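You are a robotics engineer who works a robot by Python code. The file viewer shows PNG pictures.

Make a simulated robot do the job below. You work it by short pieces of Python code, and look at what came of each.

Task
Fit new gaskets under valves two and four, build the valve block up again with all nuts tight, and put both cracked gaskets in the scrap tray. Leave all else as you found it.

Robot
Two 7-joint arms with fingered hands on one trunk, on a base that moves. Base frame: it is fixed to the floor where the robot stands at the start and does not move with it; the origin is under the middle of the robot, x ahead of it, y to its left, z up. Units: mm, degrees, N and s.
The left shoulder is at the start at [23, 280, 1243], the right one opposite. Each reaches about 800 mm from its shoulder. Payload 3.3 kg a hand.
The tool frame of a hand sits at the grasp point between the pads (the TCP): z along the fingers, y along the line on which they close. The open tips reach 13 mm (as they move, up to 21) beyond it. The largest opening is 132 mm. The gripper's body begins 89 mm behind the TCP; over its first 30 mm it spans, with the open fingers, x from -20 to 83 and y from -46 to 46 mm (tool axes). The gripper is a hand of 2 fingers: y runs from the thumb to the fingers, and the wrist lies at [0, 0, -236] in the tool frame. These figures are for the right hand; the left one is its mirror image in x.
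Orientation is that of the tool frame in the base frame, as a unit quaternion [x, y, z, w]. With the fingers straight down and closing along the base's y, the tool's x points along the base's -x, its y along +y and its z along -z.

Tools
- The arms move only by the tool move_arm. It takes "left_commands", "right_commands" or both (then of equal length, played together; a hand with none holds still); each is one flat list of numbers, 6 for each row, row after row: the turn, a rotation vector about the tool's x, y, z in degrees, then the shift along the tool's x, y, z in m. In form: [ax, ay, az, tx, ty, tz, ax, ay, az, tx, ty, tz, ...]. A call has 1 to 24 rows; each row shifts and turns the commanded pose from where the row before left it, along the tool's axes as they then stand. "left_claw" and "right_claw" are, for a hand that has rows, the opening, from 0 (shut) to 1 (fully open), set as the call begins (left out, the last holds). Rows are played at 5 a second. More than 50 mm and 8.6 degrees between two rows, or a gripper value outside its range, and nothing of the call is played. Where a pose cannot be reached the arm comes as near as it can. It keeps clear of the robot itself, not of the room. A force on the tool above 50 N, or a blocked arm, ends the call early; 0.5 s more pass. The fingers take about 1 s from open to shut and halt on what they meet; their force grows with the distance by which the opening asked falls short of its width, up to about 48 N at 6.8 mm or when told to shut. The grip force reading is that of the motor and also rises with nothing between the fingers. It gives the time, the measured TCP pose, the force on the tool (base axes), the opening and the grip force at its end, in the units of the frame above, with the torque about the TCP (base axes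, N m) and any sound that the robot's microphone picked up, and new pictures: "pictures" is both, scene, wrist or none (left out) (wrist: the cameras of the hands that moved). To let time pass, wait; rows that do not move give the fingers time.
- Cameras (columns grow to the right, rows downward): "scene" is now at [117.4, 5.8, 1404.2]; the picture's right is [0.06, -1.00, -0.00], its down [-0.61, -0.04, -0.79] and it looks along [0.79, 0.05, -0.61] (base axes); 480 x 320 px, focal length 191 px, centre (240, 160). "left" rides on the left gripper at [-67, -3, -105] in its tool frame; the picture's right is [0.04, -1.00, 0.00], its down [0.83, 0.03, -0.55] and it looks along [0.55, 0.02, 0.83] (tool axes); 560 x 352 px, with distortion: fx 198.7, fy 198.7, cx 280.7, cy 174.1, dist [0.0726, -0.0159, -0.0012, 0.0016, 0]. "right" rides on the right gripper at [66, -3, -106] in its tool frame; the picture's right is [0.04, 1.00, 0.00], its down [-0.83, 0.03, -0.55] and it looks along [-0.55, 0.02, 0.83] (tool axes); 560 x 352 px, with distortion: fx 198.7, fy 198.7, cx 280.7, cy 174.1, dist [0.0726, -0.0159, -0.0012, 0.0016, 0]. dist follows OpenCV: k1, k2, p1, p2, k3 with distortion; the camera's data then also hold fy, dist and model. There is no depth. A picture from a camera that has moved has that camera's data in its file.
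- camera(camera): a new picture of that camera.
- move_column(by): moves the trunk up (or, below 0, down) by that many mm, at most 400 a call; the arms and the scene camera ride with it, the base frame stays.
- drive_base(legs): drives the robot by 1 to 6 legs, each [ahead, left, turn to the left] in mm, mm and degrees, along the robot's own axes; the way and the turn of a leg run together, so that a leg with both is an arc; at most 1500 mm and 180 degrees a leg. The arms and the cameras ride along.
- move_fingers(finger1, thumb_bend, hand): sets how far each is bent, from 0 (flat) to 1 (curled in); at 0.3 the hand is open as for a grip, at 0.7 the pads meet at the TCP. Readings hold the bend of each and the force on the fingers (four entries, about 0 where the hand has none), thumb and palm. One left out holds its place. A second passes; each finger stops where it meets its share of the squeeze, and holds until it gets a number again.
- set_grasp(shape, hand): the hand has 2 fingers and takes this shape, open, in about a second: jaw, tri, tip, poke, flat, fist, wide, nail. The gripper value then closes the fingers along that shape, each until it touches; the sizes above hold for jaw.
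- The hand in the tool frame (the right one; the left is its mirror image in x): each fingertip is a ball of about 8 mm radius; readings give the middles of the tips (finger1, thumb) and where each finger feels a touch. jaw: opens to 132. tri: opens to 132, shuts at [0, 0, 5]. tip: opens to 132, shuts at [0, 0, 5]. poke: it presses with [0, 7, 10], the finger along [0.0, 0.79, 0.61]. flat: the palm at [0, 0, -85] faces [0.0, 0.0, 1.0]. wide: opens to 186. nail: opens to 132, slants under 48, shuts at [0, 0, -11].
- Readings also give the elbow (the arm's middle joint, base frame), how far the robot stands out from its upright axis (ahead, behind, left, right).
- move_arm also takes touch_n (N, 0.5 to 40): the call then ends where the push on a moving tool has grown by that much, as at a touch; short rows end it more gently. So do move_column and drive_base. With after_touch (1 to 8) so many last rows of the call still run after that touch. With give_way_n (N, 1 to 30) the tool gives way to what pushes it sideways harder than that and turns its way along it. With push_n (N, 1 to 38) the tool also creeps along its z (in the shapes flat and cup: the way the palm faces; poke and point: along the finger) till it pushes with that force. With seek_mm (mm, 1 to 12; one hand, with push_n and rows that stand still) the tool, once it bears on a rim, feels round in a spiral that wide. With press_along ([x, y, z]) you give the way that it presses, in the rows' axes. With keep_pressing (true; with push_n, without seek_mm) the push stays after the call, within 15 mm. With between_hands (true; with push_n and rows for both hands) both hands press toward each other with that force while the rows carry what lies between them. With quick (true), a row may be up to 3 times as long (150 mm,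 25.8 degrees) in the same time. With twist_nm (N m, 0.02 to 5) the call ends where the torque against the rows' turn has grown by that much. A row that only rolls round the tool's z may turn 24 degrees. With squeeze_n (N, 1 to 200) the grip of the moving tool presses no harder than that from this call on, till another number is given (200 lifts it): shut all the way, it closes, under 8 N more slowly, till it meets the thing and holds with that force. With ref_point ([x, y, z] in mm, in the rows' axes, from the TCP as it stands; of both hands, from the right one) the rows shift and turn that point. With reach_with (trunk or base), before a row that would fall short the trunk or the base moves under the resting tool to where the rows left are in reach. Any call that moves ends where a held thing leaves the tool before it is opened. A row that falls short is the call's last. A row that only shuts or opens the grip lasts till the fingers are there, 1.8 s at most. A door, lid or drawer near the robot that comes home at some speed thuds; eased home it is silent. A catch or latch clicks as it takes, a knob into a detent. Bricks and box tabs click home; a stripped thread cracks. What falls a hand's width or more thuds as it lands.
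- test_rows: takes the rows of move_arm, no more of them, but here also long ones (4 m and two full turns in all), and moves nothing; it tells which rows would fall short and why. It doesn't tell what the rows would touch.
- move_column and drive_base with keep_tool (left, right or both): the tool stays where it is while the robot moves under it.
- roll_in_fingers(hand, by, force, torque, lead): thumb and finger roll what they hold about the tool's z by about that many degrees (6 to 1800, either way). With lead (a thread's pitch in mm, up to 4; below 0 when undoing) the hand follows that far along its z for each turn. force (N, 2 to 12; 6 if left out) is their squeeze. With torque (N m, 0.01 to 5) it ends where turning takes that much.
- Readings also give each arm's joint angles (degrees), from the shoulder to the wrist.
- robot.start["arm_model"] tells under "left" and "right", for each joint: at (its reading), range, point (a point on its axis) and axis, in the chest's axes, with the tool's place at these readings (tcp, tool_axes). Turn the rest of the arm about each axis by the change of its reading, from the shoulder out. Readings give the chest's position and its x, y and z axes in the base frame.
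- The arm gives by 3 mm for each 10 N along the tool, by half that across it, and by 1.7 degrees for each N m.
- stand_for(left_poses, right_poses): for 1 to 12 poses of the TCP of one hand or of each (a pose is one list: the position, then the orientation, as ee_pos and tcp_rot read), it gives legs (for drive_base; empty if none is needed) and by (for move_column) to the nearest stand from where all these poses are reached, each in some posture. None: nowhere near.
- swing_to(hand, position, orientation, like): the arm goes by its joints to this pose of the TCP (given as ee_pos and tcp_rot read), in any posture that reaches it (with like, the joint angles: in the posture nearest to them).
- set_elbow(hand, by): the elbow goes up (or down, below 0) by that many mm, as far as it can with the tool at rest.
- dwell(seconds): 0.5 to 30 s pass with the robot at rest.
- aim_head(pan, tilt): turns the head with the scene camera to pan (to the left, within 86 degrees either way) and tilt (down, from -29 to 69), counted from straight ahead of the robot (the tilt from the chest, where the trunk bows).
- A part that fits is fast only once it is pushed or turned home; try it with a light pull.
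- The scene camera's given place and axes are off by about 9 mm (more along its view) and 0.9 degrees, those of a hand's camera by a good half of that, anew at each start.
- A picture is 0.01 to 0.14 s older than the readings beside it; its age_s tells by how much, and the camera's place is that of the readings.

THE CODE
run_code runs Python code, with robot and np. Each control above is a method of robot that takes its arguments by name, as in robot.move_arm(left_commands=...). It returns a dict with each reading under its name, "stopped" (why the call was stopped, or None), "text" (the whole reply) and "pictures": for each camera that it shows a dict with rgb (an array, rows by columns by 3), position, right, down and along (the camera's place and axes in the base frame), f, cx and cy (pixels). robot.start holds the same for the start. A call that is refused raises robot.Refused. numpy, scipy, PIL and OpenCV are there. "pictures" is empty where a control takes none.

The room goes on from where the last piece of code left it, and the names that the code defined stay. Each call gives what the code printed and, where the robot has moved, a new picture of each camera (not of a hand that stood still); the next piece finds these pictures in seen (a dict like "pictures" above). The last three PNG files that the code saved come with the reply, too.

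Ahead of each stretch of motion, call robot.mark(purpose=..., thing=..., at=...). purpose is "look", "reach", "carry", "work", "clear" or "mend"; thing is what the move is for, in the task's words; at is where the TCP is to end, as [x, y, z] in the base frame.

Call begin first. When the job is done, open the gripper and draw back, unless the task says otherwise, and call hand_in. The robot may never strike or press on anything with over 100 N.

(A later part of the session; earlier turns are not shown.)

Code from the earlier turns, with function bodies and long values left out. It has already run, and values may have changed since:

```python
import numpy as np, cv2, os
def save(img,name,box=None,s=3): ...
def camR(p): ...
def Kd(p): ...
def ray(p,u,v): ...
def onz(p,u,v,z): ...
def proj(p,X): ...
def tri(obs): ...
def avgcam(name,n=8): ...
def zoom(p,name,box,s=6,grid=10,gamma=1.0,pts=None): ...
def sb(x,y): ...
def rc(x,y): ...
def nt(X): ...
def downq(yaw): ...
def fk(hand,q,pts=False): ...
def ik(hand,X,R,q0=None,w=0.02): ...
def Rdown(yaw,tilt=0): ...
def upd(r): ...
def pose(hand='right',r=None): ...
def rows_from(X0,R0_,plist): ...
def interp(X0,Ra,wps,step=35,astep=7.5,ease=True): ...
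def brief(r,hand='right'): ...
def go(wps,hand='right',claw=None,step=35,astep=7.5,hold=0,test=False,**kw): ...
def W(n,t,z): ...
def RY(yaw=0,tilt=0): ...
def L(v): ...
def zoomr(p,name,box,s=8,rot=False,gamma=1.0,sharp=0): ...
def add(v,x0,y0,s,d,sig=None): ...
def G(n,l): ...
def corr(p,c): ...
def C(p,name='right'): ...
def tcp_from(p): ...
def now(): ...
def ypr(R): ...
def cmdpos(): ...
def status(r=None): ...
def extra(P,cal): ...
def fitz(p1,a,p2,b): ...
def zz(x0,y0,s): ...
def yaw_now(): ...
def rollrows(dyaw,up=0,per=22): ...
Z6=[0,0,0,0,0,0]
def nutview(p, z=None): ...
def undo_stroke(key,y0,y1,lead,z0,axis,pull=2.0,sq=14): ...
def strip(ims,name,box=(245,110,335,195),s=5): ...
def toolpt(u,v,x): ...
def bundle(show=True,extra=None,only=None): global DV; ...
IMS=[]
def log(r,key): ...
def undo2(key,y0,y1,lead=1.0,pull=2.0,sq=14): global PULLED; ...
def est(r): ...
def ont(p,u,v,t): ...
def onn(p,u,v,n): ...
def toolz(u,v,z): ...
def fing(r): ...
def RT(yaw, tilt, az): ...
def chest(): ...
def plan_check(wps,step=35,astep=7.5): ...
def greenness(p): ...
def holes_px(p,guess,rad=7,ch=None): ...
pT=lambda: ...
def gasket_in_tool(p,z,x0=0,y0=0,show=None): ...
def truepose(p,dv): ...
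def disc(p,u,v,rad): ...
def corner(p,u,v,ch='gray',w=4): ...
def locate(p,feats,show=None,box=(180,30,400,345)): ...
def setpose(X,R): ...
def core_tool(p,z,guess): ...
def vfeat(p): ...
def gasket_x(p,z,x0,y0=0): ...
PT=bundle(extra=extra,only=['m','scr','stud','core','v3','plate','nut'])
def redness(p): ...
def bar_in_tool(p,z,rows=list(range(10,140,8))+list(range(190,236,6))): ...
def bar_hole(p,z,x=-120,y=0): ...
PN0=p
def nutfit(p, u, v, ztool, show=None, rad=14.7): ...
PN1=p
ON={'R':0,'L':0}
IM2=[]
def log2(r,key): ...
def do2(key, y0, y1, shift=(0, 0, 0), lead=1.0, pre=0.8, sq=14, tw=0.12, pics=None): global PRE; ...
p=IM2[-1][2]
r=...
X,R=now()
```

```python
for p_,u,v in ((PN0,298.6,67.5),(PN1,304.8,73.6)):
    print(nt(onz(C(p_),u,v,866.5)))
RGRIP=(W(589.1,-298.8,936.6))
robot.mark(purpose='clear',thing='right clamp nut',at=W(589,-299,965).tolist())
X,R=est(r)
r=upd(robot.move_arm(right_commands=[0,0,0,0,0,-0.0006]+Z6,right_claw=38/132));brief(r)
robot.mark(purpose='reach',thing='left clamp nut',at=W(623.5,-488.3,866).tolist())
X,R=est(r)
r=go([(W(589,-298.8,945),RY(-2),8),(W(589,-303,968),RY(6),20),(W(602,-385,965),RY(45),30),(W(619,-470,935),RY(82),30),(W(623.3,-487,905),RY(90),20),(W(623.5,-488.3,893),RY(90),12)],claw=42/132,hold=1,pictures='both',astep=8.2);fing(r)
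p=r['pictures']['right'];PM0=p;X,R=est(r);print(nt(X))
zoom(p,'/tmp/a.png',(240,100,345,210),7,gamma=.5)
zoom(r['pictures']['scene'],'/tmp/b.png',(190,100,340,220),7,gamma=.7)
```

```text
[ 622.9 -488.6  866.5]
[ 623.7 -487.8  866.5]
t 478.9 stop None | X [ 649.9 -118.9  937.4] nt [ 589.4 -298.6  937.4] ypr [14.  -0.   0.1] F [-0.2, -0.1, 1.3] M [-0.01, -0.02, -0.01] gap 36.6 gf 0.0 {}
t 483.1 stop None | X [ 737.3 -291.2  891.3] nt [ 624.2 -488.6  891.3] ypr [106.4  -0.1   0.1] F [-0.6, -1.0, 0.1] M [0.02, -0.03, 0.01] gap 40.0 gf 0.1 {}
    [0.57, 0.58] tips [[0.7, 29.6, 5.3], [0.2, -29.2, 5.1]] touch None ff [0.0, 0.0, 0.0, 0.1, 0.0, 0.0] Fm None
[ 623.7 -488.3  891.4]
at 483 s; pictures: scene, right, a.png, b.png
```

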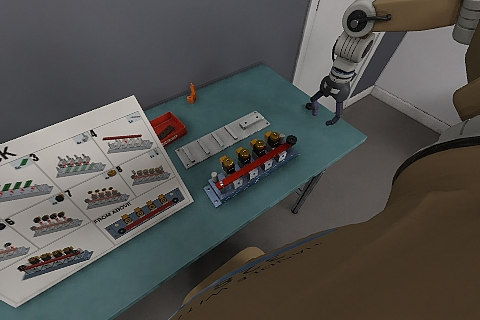

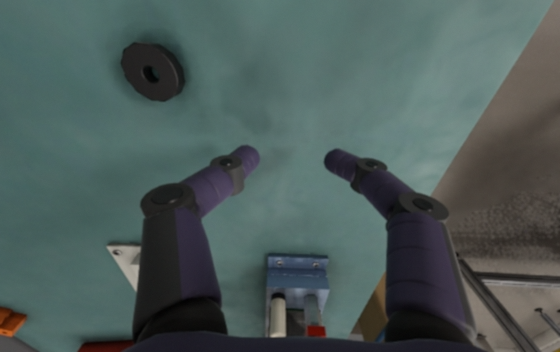

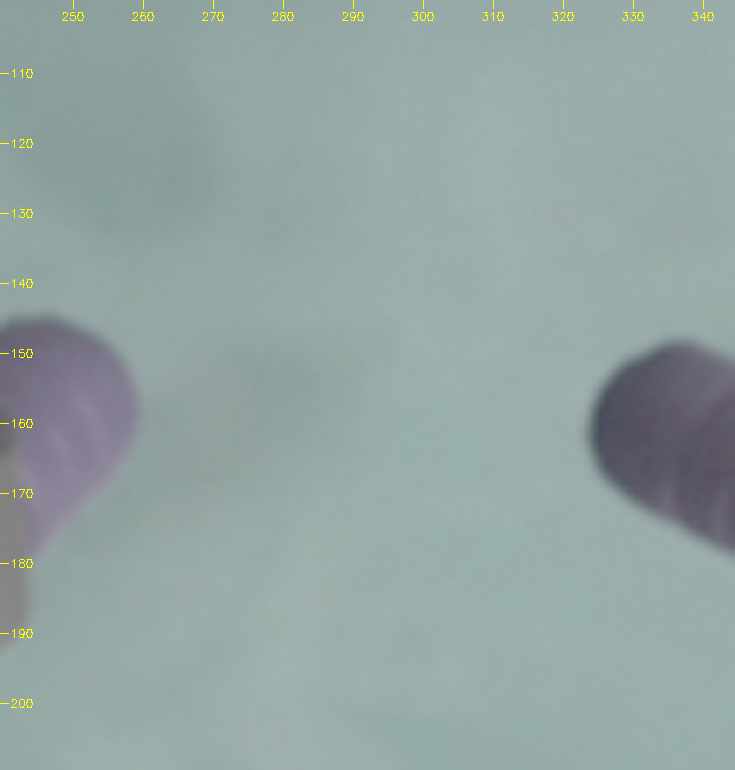

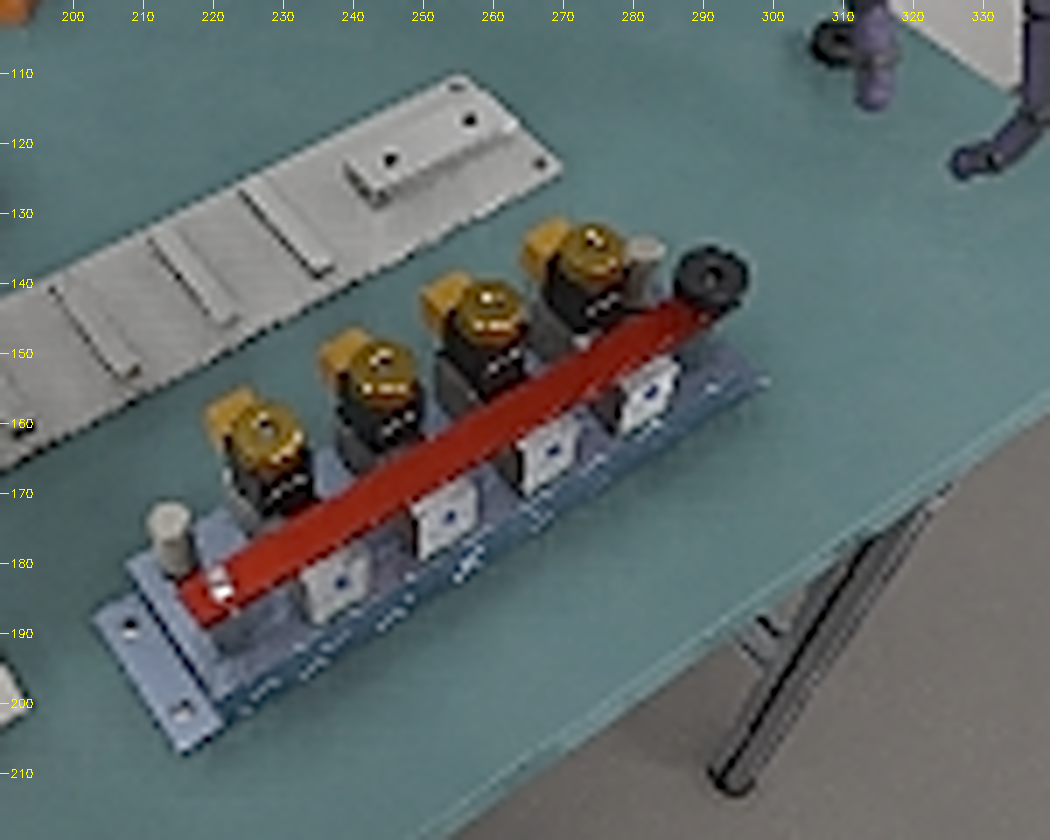

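```python
print(r['text'])
p=robot.camera(camera='right')['pictures']['right']
ps=robot.camera(camera='scene')['pictures']['scene']
zoom(p,'/tmp/a.png',(100,20,210,125),8,gamma=.5)
from PIL import Image
Image.fromarray(ps['rgb']).resize((1440,960),Image.LANCZOS).save('/tmp/b.png')
for p_ in (PM0,p):
    print(nt(onz(C(p_),151,74,866.5)))
print(nt(onz(C(IM2[-1][2]),96,157,866.5)))
```

```text
t: 483.1
left_ee_pos: [432.4, 492.4, 1190.8]
left_tcp_rot: [-0.144, 0.99, 0.0, 0.0]
left_contact_force: [0.9, 0.2, 0.5]
left_moment: [0.01, -0.03, -0.03]
left_finger_gap: 132.0
left_finger_force: 0.0
left_shape: jaw
left_bend: [0.3, 0.3]
left_finger forces: [0.0, 0.0, 0.0, 0.0, 0.1, 0.0]
left_fingertips: [[0.1, 74.7, 4.9], [-0.3, -74.5, 4.6]]
left_joint angles: [161.9, 36.7, -119.6, 122.8, -76.7, 54.8, -102.5]
left_elbow: [236.6, 604.5, 1472.0]
right_ee_pos: [737.3, -291.2, 891.3]
right_tcp_rot: [0.8, -0.599, -0.001, 0.0]
right_contact_force: [-0.6, -1.0, 0.1]
right_moment: [0.02, -0.03, 0.01]
right_finger_gap: 40.0
right_finger_force: 0.1
right_shape: tip
right_bend: [0.57, 0.58]
right_finger forces: [0.0, 0.0, 0.0, 0.1, 0.0, 0.0]
right_fingertips: [[0.7, 29.6, 5.3], [0.2, -29.2, 5.1]]
right_joint angles: [109.3, 69.6, -129.8, 79.2, -69.0, 10.5, -80.4]
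right_elbow: [544.3, -322.1, 1264.2]
right joints allow a turn about the tool's z of: [260.0, -90.0]
trunk travel left (down, up): [-524.0, 237.0]
robot x, y, heading: [250.8, 158.8, 16.9]
stands out: [405.0, 301.0, 503.0, 661.0]
chest position: [255.7, 158.6, 1241.4]
chest axes: [[0.9581, 0.286, -0.0174], [-0.286, 0.9582, 0.0012], [0.0171, 0.0038, 0.9998]]
head pan, tilt: [-35.0, 55.0]
[ 707.6 -530.6  866.5]
[ 707.6 -530.6  866.5]
[ 623.4 -487.3  866.5]
at 483 s; pictures: a.png, b.png
```

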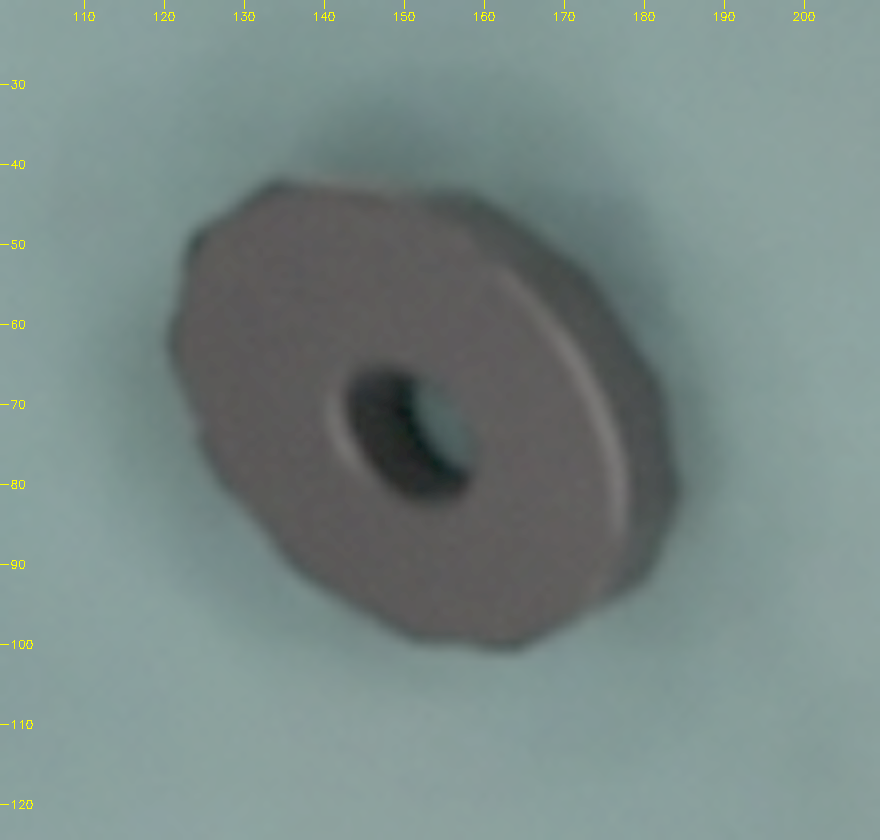

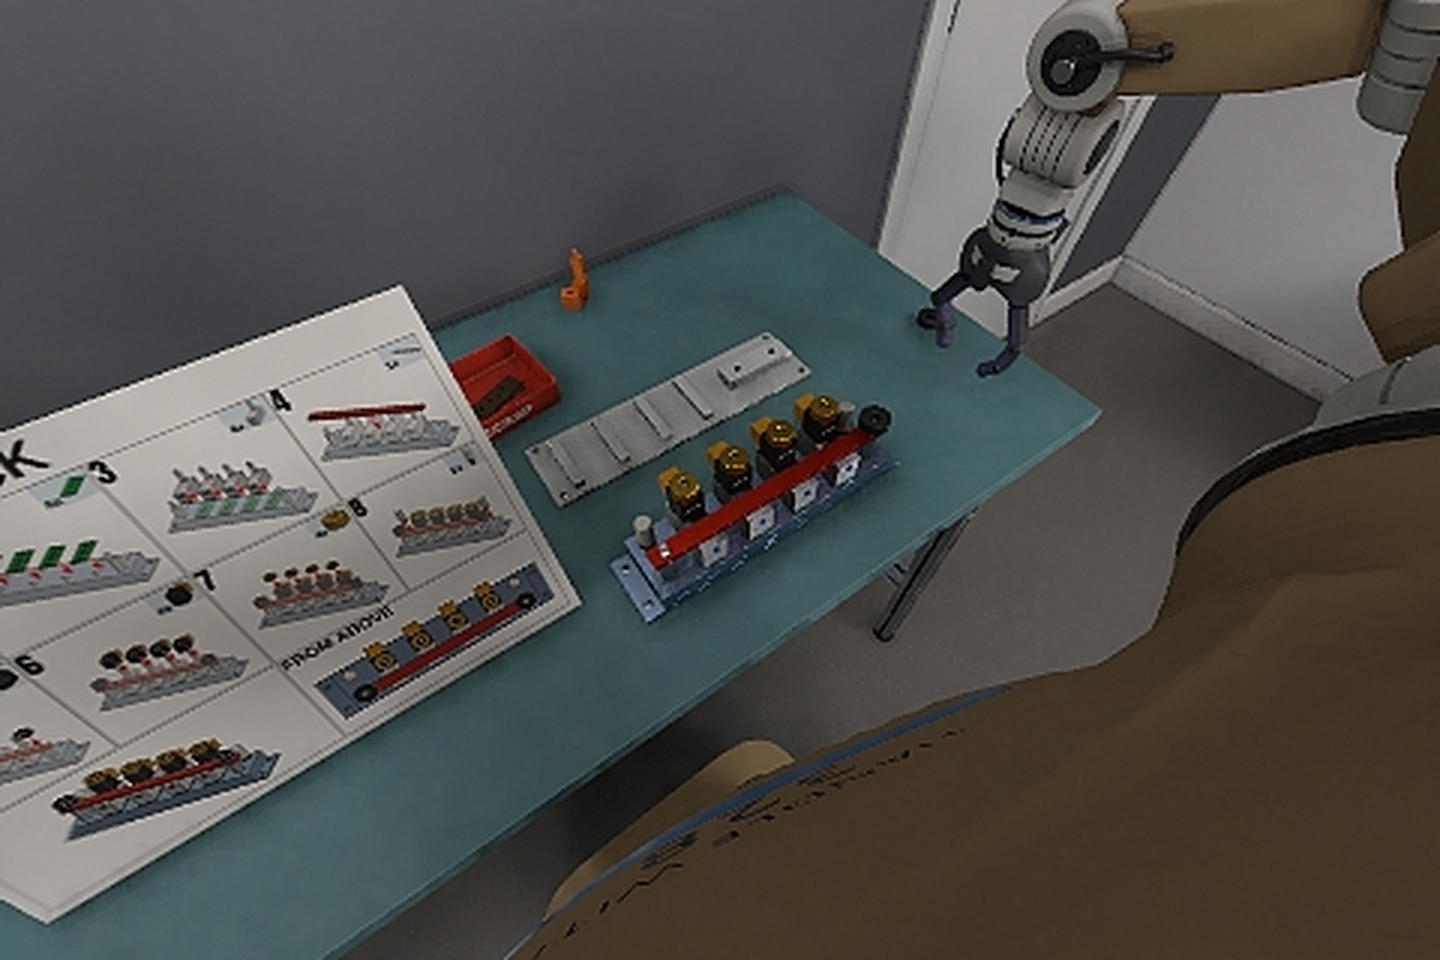

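```python
from PIL import Image,ImageDraw
def overlay(p,c,zs,name,box,k=8,rads=(15,)):
    q=C(p);pts=[]
    for z,rad in zs:
        for a in np.radians(np.arange(0,360,10)): pts.append(W(c[0]+rad*np.cos(a),c[1]+rad*np.sin(a),z))
    zoom(p,name,box,k,gamma=.45,pts=proj(q,pts))
p=avgcam('right',4)
overlay(p,(707.6,-530.6),[(866.5,15),(850.5,15),(866.5,4.4)],'/tmp/a.png',(100,20,210,125))
overlay(PN1,(623.7,-487.8),[(866.5,15),(850.5,15),(866.5,4.4)],'/tmp/b.png',(255,20,355,125))
pp=IM2[-1][2]
overlay(pp,(623.4,-487.3),[(866.5,15),(850.5,15),(866.5,4.4)],'/tmp/c.png',(65,120,135,190),12)
go([(W(665,-510,900),RY(90),30),(W(707.6,-530.6,893),RY(90),25),(W(707.6,-530.6,866),RY(90),25)],test=True)
```

```text
6 every row is in reach
right fingertips at the last pose, as now bent (base frame): [[801.0, -315.0, 862.0], [857.0, -299.0, 862.0]]
at 483 s; pictures: scene, a.png, b.png, c.png
```

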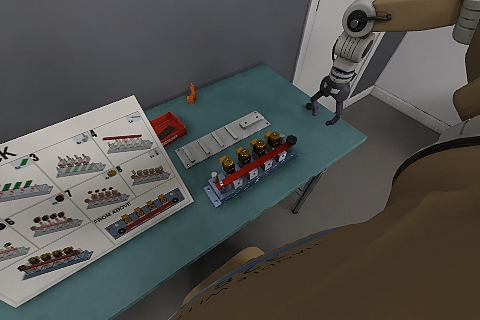

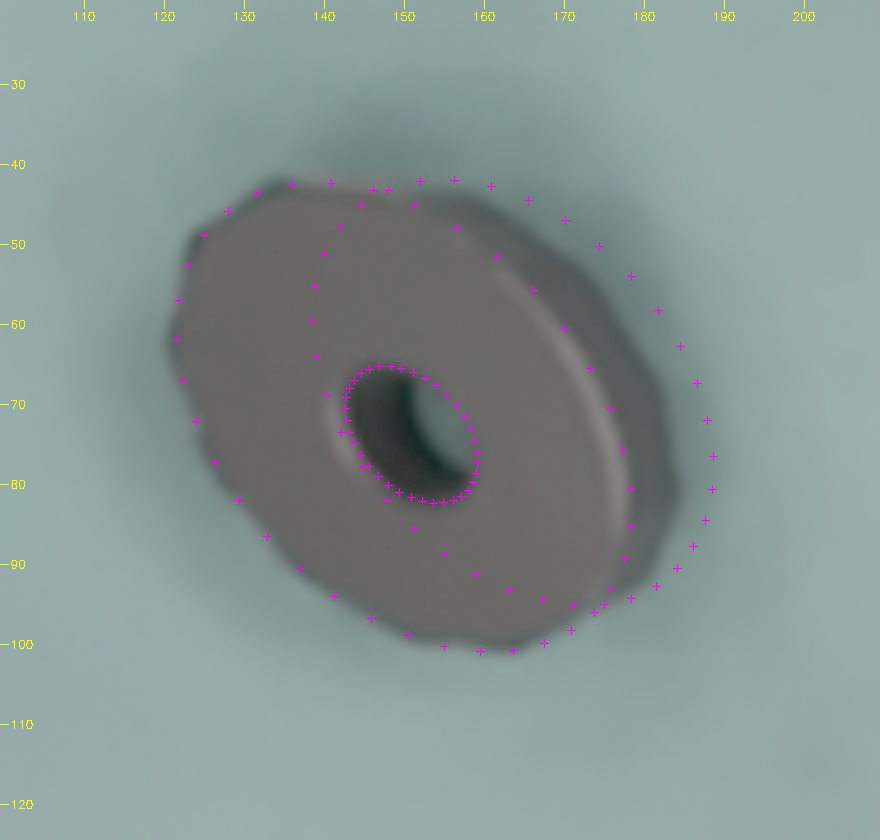

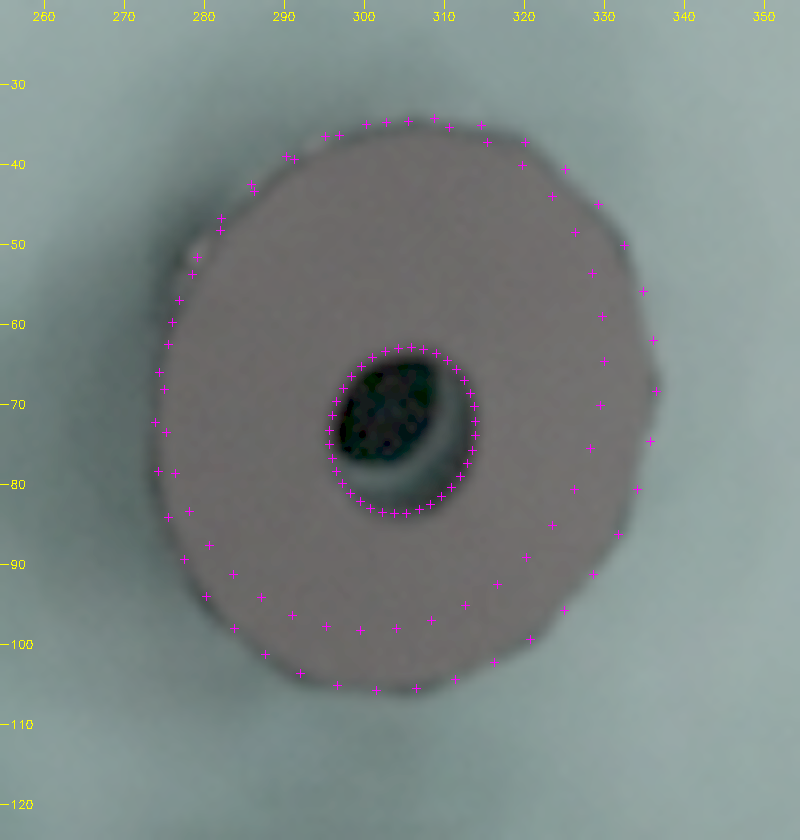

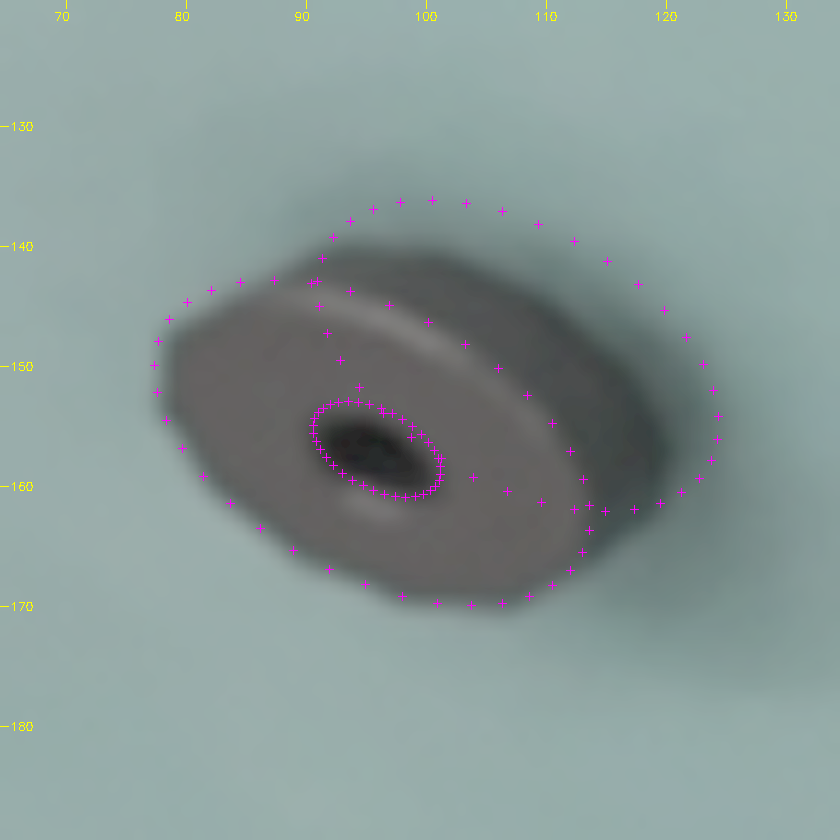

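```python
robot.mark(purpose='reach',thing='left clamp nut',at=W(707.6,-530.6,866).tolist())
X,R=est(r)
r=go([(W(640,-497,900),RY(90),15),(W(690,-522,902),RY(90),22),(W(707.6,-530.6,894),RY(90),11)],hold=1,pictures='wrist');fing(r)
p=r['pictures']['right'];PM1=p;X,R=est(r);print(nt(X),r['right_joint angles'])
zt=X[2]-866.5
u,v=proj(pT(),[0,0,zt])[0]
nutfit(p,u,v,zt)
zoom(p,'/tmp/a.png',(240,100,345,210),7,gamma=.5)
```

```text
t 485.4 stop None | X [ 829.9 -305.6  894.2] nt [ 708.9 -528.7  894.2] ypr [106.5   0.1  -0.1] F [0.0, 0.1, 0.1] M [0.03, -0.03, 0.02] gap 40.0 gf 0.0 {}
    [0.57, 0.58] tips [[0.7, 29.6, 5.3], [0.2, -29.2, 5.1]] touch None ff [0.0, 0.0, 0.0, 0.0, 0.1, 0.1] Fm None
[ 707.7 -529.   895.2] [91.5, 40.3, -143.4, 22.9, -63.0, 47.5, -95.3]
  outer [ 1.1 -0.  15.2] inner [1.  0.4 4.5]
at 485 s; pictures: scene, right, a.png
```

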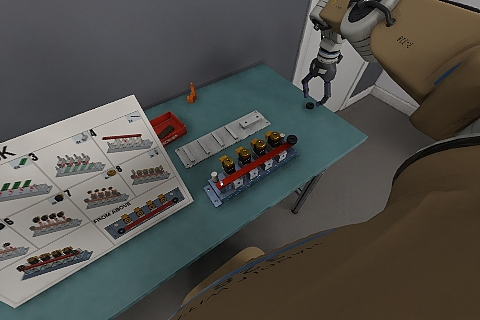

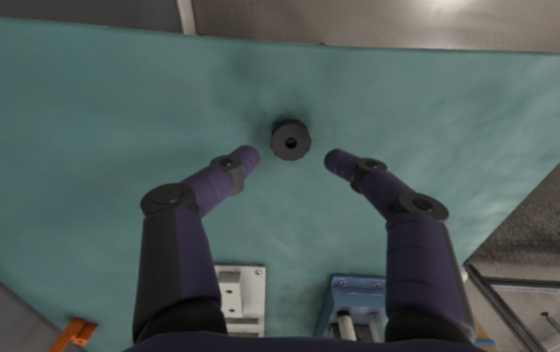

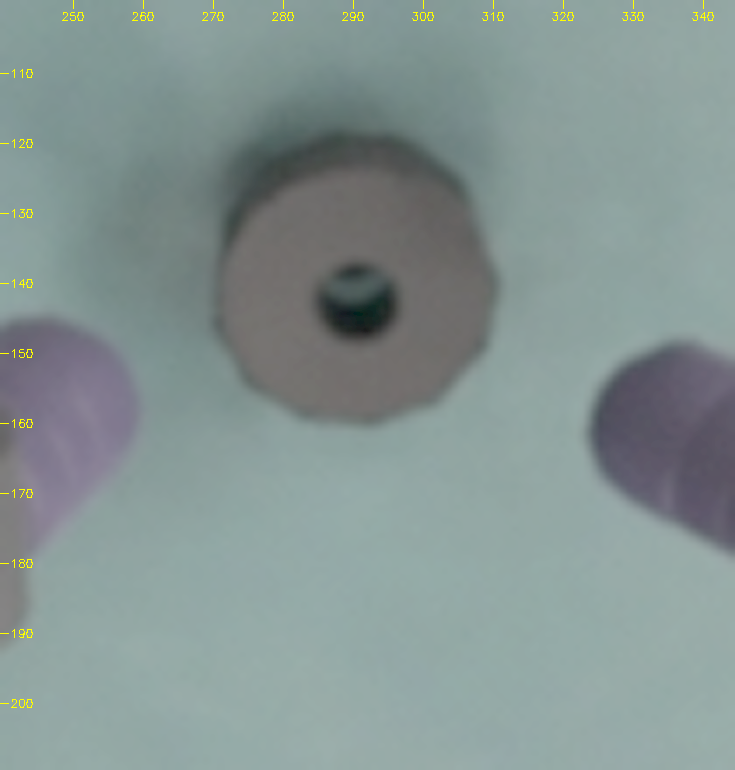

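```python
rows=[0,0,0,0.0006,0,0.011, 0,0,0,0.0004,0,0.009, 0,0,0,0,0,0.005, 0,0,0,0,0,0.003]
print(robot.test_rows(right_commands=rows)['text'])
r=upd(robot.move_arm(right_commands=rows,touch_n=4,pictures='wrist'));brief(r);fing(r)
p=r['pictures']['right'];PM2=p;X,R=est(r);print(nt(X),nutview(p),r['right_joint angles'])
nutfit(p,*nutview(p),X[2]-866.5)
zoom(p,'/tmp/a.png',(240,110,345,210),7,gamma=.5)
```

```text
every row is in reach
right fingertips at the last pose, as now bent (base frame): [[802.0, -316.0, 862.0], [857.0, -299.0, 862.0]]
t 487.0 stop None | X [ 829.9 -306.1  866.9] nt [ 708.8 -529.2  866.9] ypr [106.4   0.1   0.1] F [-0.2, -0.6, -0.6] M [0.01, -0.02, 0.04] gap 40.0 gf 0.1 {}
    [0.57, 0.58] tips [[0.7, 29.6, 5.3], [0.2, -29.2, 5.1]] touch None ff [0.1, 0.0, 0.1, 0.0, 0.1, 0.0] Fm None
[ 708.2 -530.4  867.1] [292.2 164.2] [86.8, 39.5, -144.8, 21.3, -56.2, 49.6, -90.2]
  outer [ 0.   0.1 15.2] inner [-0.5  0.6  4.2]
at 487 s; pictures: scene, right, a.png
```

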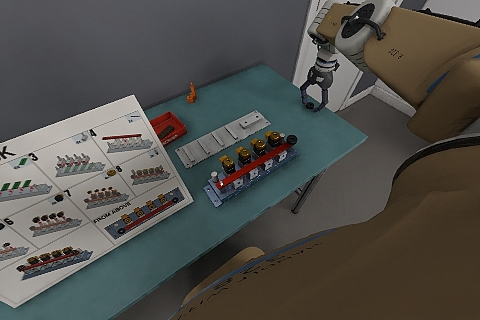

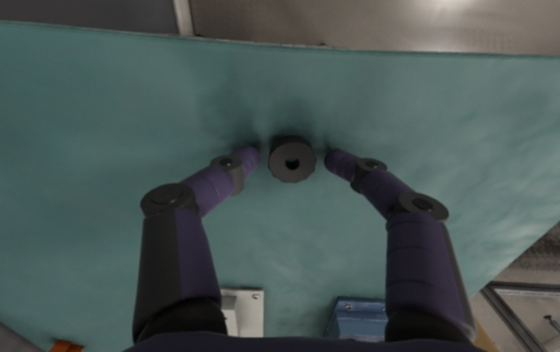

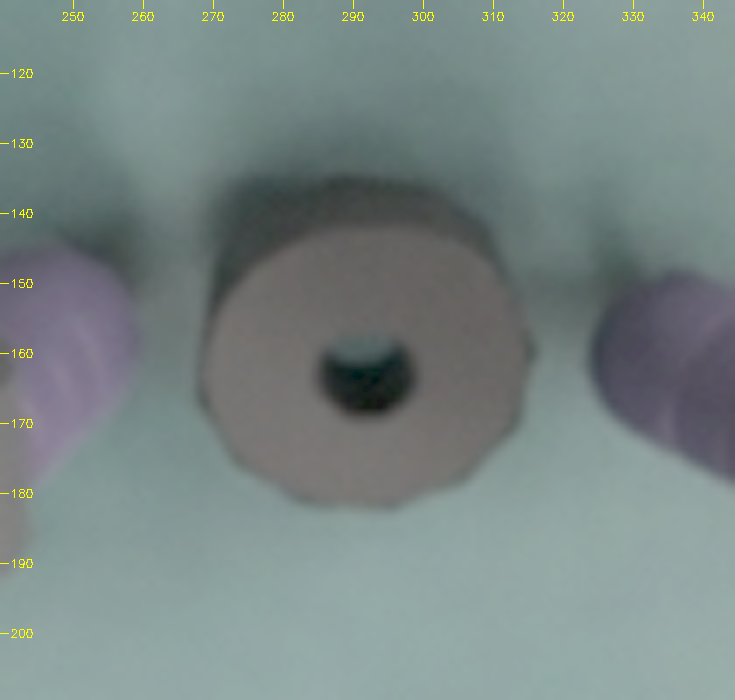

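```python
r=upd(robot.move_arm(right_commands=[0,0,0,0,0,0.0005]+Z6*2,right_claw=0.0,squeeze_n=14,pictures='wrist'));brief(r);fing(r)
p=r['pictures']['right'];PM3=p;X,R=est(r);print(nt(X),nutview(p))
nutfit(p,*nutview(p),0)
wps=[(W(708,-530,882),RY(90),8),(W(695,-505,945),RY(97),35),(W(640,-370,998),RY(125),40),(W(597,-170,1000),RY(165),42),(W(593.3,-75,992),RY(182),35),(W(593.3,-58.4,984),RY(185),12)]
go(wps,test=True,hold=1,astep=8.3)
zoom(p,'/tmp/a.png',(240,110,345,210),7,gamma=.5)
```

```text
t 488.5 stop None | X [ 831.1 -307.7  866. ] nt [ 709.5 -531.1  866. ] ypr [106.4   0.1  -0.1] F [0.2, 0.5, 0.0] M [0.01, 0.02, 0.0] gap 24.2 gf 14.3 {}
    [0.63, 0.63] tips [[-0.3, 21.0, 4.9], [-0.1, -18.7, 3.7]] touch [[-0.3, 15.4, 4.9], [0.5, -14.3, 3.8]] ff [13.5, 0.1, 0.1, 0.1, 13.5, 0.0] Fm [-0.15, 0.04, 0.08]
[ 709.  -531.3  865.8] [293.2 165.1]
  outer [ 0.5  1.3 16.3] inner [-1.4  1.7  4.1]
20 every row is in reach
right fingertips at the last pose, as now bent (base frame): [[590.0, 92.0, 979.0], [575.0, 129.0, 980.0]]
at 489 s; pictures: scene, right, a.png
```

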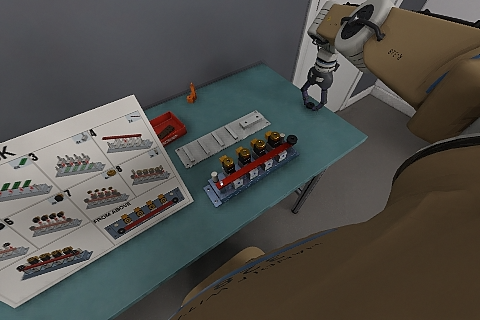

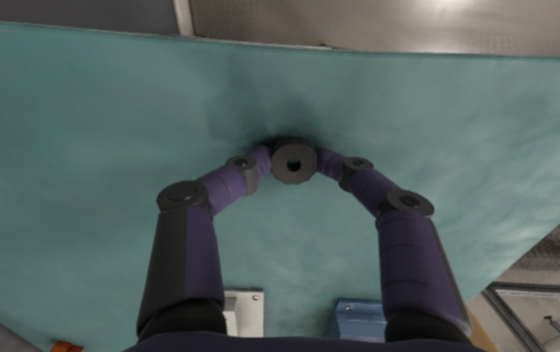

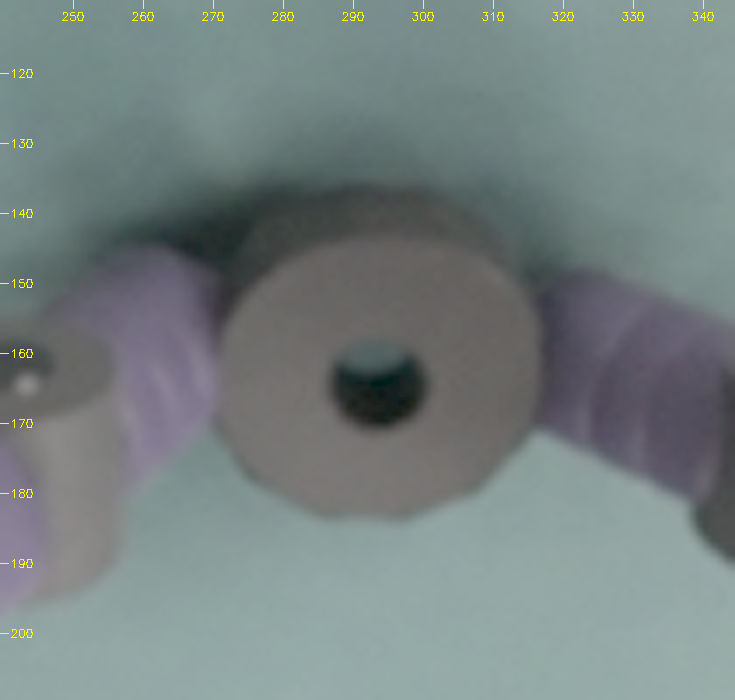

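```python
robot.mark(purpose='carry',thing='left clamp nut',at=W(593.3,-58.4,942).tolist())
wps=[(W(708.5,-531,882),RY(90),8),(W(695,-505,955),RY(97),35),(W(640,-370,1012),RY(125),40),(W(597,-170,1012),RY(165),42),(W(593.3,-75,998),RY(182),35),(W(593.3,-58.4,984),RY(185),11)]
r=go(wps,hold=1,astep=8.3,pictures='both');fing(r)
p=r['pictures']['right'];PM4=p;X,R=est(r);print(nt(X),ypr(R),nutview(p),r['right_joint angles'],r["right joints allow a turn about the tool's z of"])
nutfit(p,*nutview(p),0)
q=C(p)
pts=proj(q,[PT[k] for k in ['studL','silL','core1','core2','v1a','v1b','plateFL','plateBL']]);print(pts)
zoom(p,'/tmp/a.png',(160,20,400,260),4,gamma=.6,pts=pts)
zoom(p,'/tmp/b.png',(260,100,330,190),10,gamma=.6)
```

```text
t 493.7 stop None | X [582.5 111.5 983.1] nt [590.2 -58.5 983.1] ypr [-158.1   -0.2    0.2] F [-0.3, -0.7, 0.1] M [-0.01, 0.01, 0.03] gap 23.7 gf 14.2 {}
    [0.63, 0.63] tips [[0.1, 19.4, 4.6], [-0.1, -18.7, 3.7]] touch [[-0.4, 14.7, 5.6], [0.0, -14.3, 4.4]] ff [12.9, 0.0, 0.0, 0.0, 12.8, 0.0] Fm None
[589.7 -59.2 983.8] [-174.6   -0.2    0.3] [293.  165.8] [118.0, 14.8, -111.7, 122.1, -64.3, 14.9, -79.7] [250.0, -90.0]
  outer [-0.3  1.5 15.1] inner [-1.6  1.5  4. ]
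[[288.6 126.2]
 [295.8  73.2]
 [357.2 103.3]
 [432.4 113.7]
 [340.4 142.9]
 [313.8 139.6]
 [251.9 115.1]
 [256.   41.3]]
at 494 s; pictures: scene, right, a.png, b.png
```

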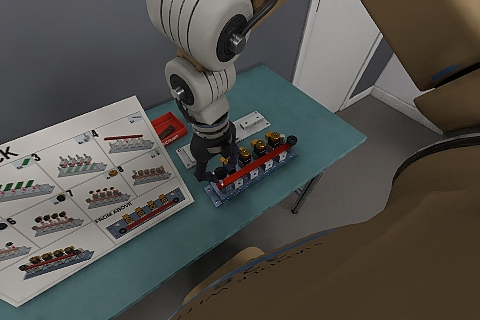

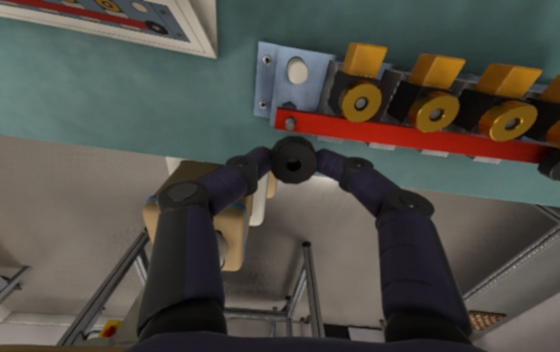

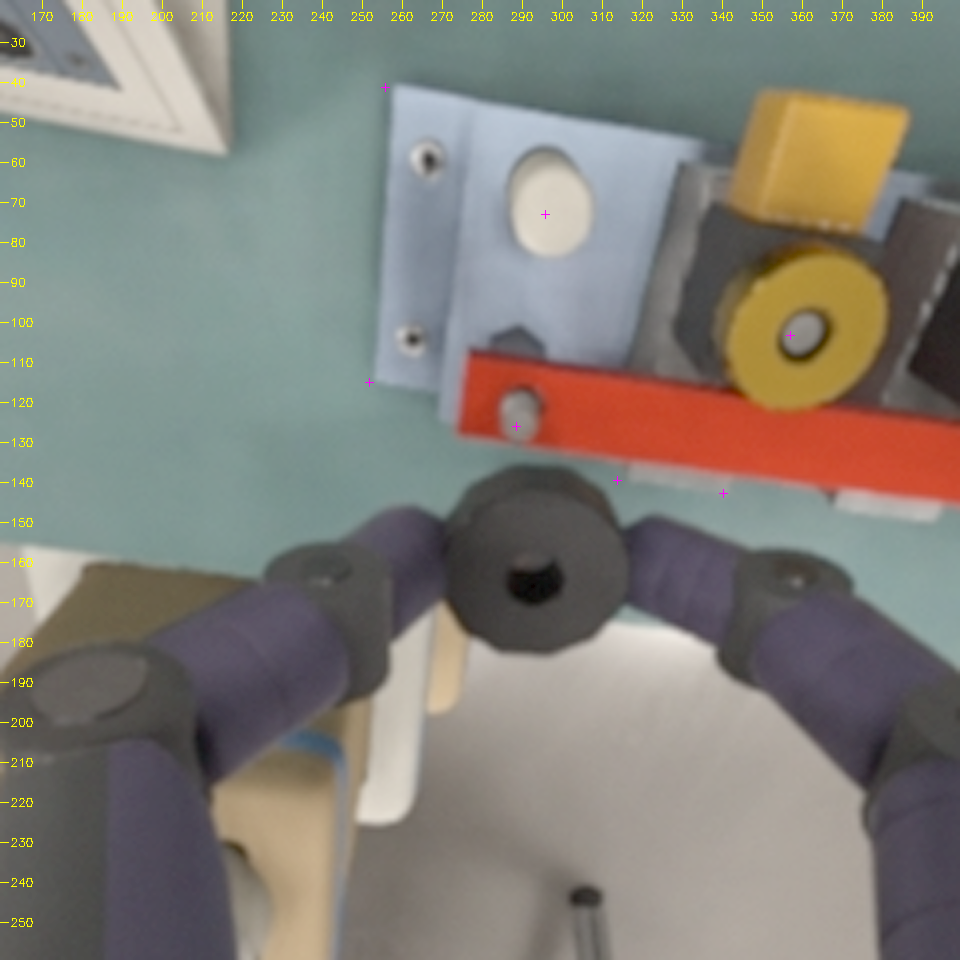

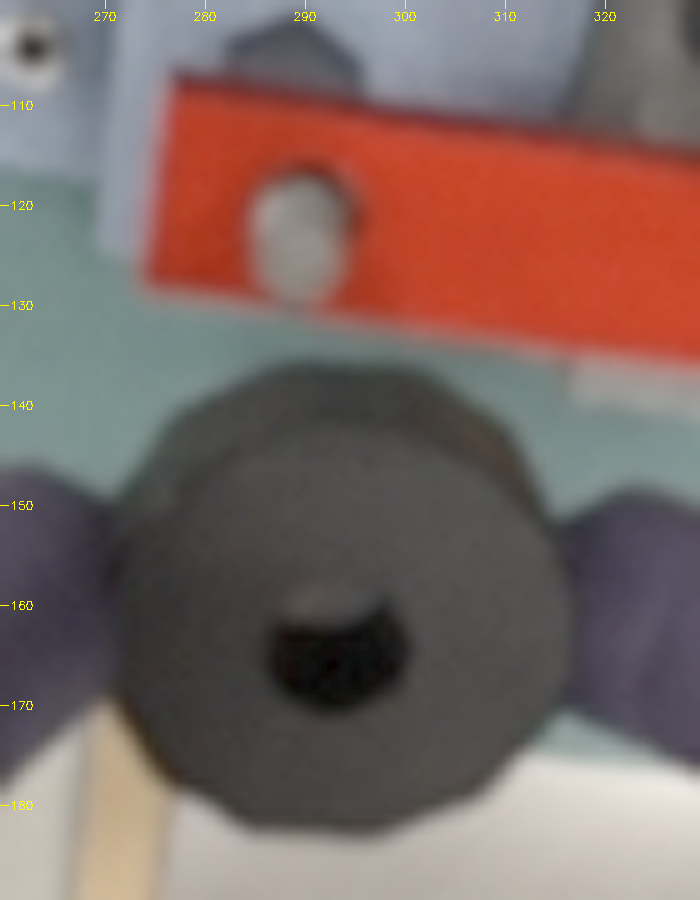

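```python
FL={'core1':3.1,'core2':3.1,'core3':3.1,'plateBL':'c','plateFL':'c'}
Xl,Rl=locate(PM4,FL)
zt=Xl[2]-930.3
S=toolz(289.5,125.8,zt);print('stud in tool',S, nt(Xl+Rl@S))
SL=Xl+Rl@S
Rn=RY(185);nut=np.array([-0.4,1.3,0])
T=SL-Rn@nut;print(nt(T));TL=nt(T)
setpose(Xl,Rl)
r=go([(W(TL[0],TL[1],963),Rn,11),(W(TL[0],TL[1],952),Rn,5.5)],hold=1,pictures='wrist',touch_n=3);fing(r)
p=r['pictures']['right'];PM5=p;X,R=est(r);print(nt(X),ypr(R),nutview(p))
Xl,Rl=locate(p,FL,show='/tmp/a.png',box=(220,20,460,220))
```

```text
located [588.88, -58.02, 985.44] [-174.63, -0.23, 0.3] n 5 res [-0.4, -0.2, 0.4, -0.2, -0.0, 0.6, -0.3, 0.2, 0.3, -0.1]
stud in tool [ 4.4  0.2 55.1] [593.1 -58.1 930.3]
[593.4 -56.7 930.3]
t 495.5 stop None | X [585.7 114.1 949. ] nt [594.  -56.9 949. ] ypr [-158.8   -0.1   -0. ] F [0.5, -0.3, -0.6] M [-0.03, -0.03, 0.02] gap 23.7 gf 14.0 {}
    [0.63, 0.63] tips [[0.1, 19.4, 4.6], [-0.1, -18.7, 3.7]] touch [[0.2, 15.4, 4.4], [-0.1, -14.2, 3.8]] ff [12.9, 0.1, 0.1, 0.0, 12.9, 0.0] Fm None
[593.7 -57.2 949.8] [-175.3   -0.2   -0. ] [293.2 164.9]
  located [593.52, -56.5, 950.72] [-175.23, -0.17, 0.03] n 4 res [-0.4, -0.1, 0.3, 0.1, -0.0, 0.4, 0.1, -0.4]
at 495 s; pictures: scene, right, a.png
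```

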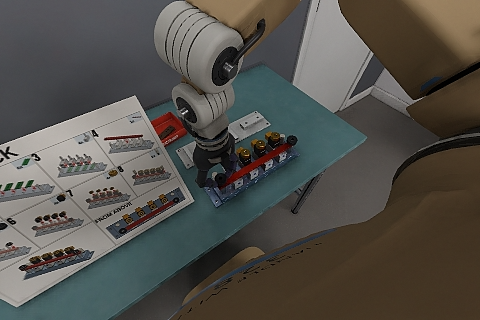

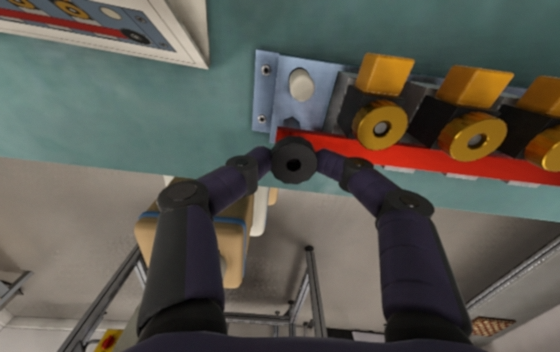

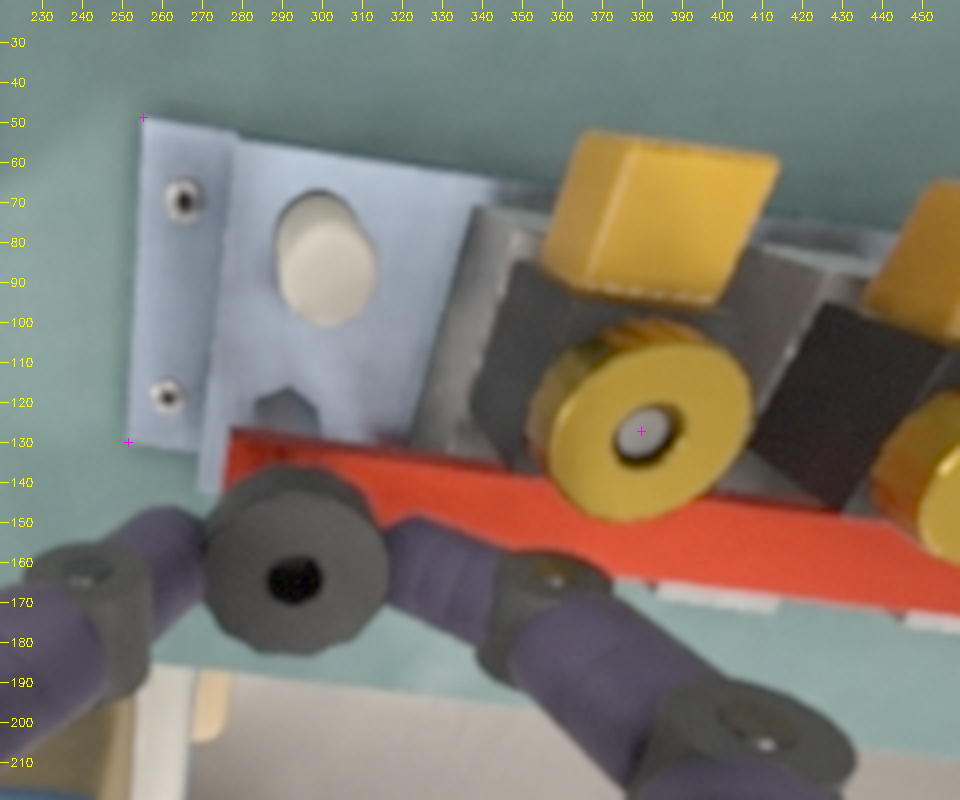

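```python
r=upd(robot.move_arm(right_commands=[0,0,0,0,0.0002,0.002]+[0,0,0,0,0,0.0013]*9,touch_n=3,pictures='wrist'));brief(r);fing(r)
p=r['pictures']['right'];PM6=p;X,R=est(r);print(nt(X),ypr(R),nutview(p))
Xl,Rl=locate(p,FL)
zoom(p,'/tmp/a.png',(250,105,340,200),9,gamma=.5)
```

```text
t 497.9 stop stopped in row 10 (right hand): the force on the tool changed by as much as was asked; the commanded pose now lies on the row's line, as far along as the tool got | X [584.8 113.7 938.9] nt [593.  -57.1 938.9] ypr [-158.8    0.     0. ] F [0.2, -1.6, 1.3] M [-0.03, 0.01, 0.0] gap 23.6 gf 14.2 {}
    [0.62, 0.63] tips [[-0.1, 21.1, 5.3], [-0.1, -18.7, 3.7]] touch [[-0.3, 16.1, 4.7], [-0.1, -13.7, 3.6]] ff [14.4, 0.1, 0.0, 0.1, 13.1, 0.1] Fm None
[593.5 -57.1 939.4] [-175.3   -0.    -0.2] [293.5 165.1]
  located [593.21, -56.95, 940.92] [-175.25, -0.07, -0.08] n 4 res [-0.4, -0.1, 0.3, 0.1, -0.2, 0.4, 0.3, -0.4]
at 498 s; pictures: scene, right, a.png
```

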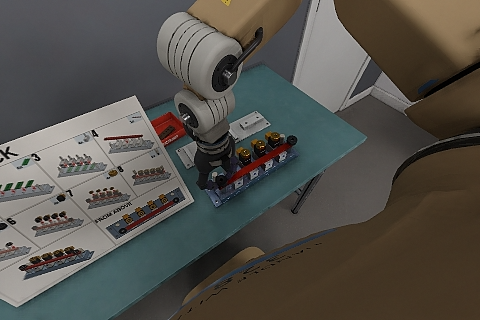

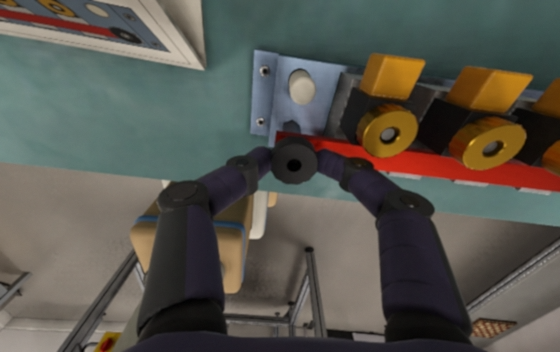

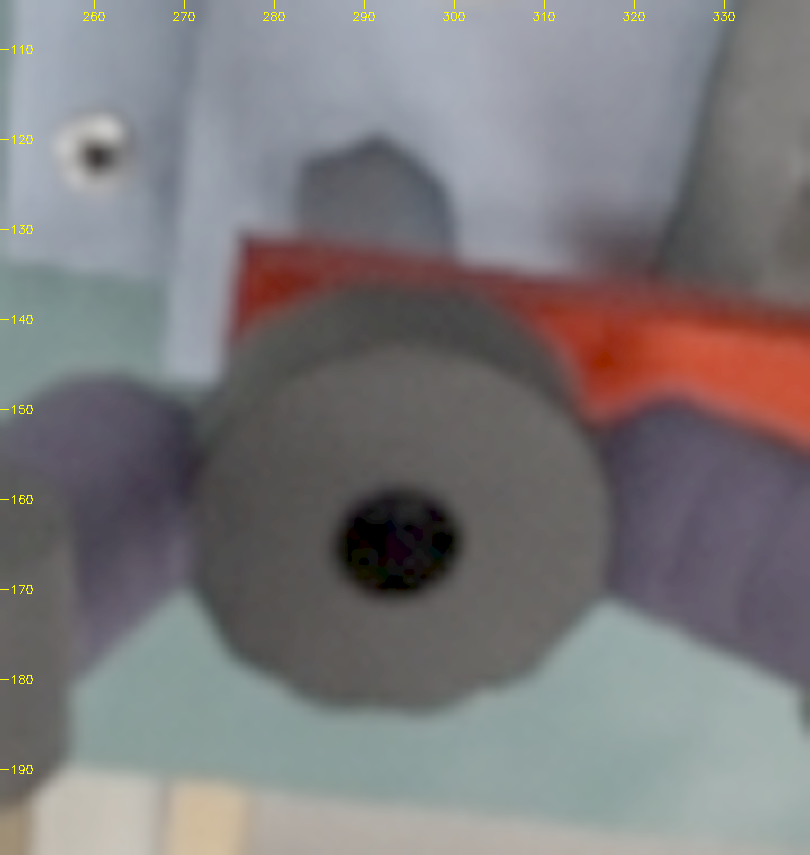

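```python
robot.mark(purpose='work',thing='left clamp nut',at=W(593.2,-58.2,936.5).tolist())
y0=yaw_now()
r=upd(robot.move_arm(right_commands=Z6+rollrows(-120,0,20),push_n=4,twist_nm=0.15,ref_point=[-0.4,1.3,0],pictures='wrist'))
ON['L']+=y0-yaw_now();log2(r,'L')
X,R=est(r);print(nt(X))
zoom(r['pictures']['right'],'/tmp/a.png',(230,100,360,220),7,gamma=.5)
```

```text
499.8  turn 119 yaw 65.2 [595.2 -58.7 939. ] F [-1.3, 1.2, 3.3] M [-0.02, -0.01, 0.02] touch [[-0.2, 15.6, 5.2], [0.7, -13.1, 3.9]] gap 23.6 hole [293.8 164.9] {}
[594.9 -58.9 939.8]
at 500 s; pictures: scene, right, a.png
```

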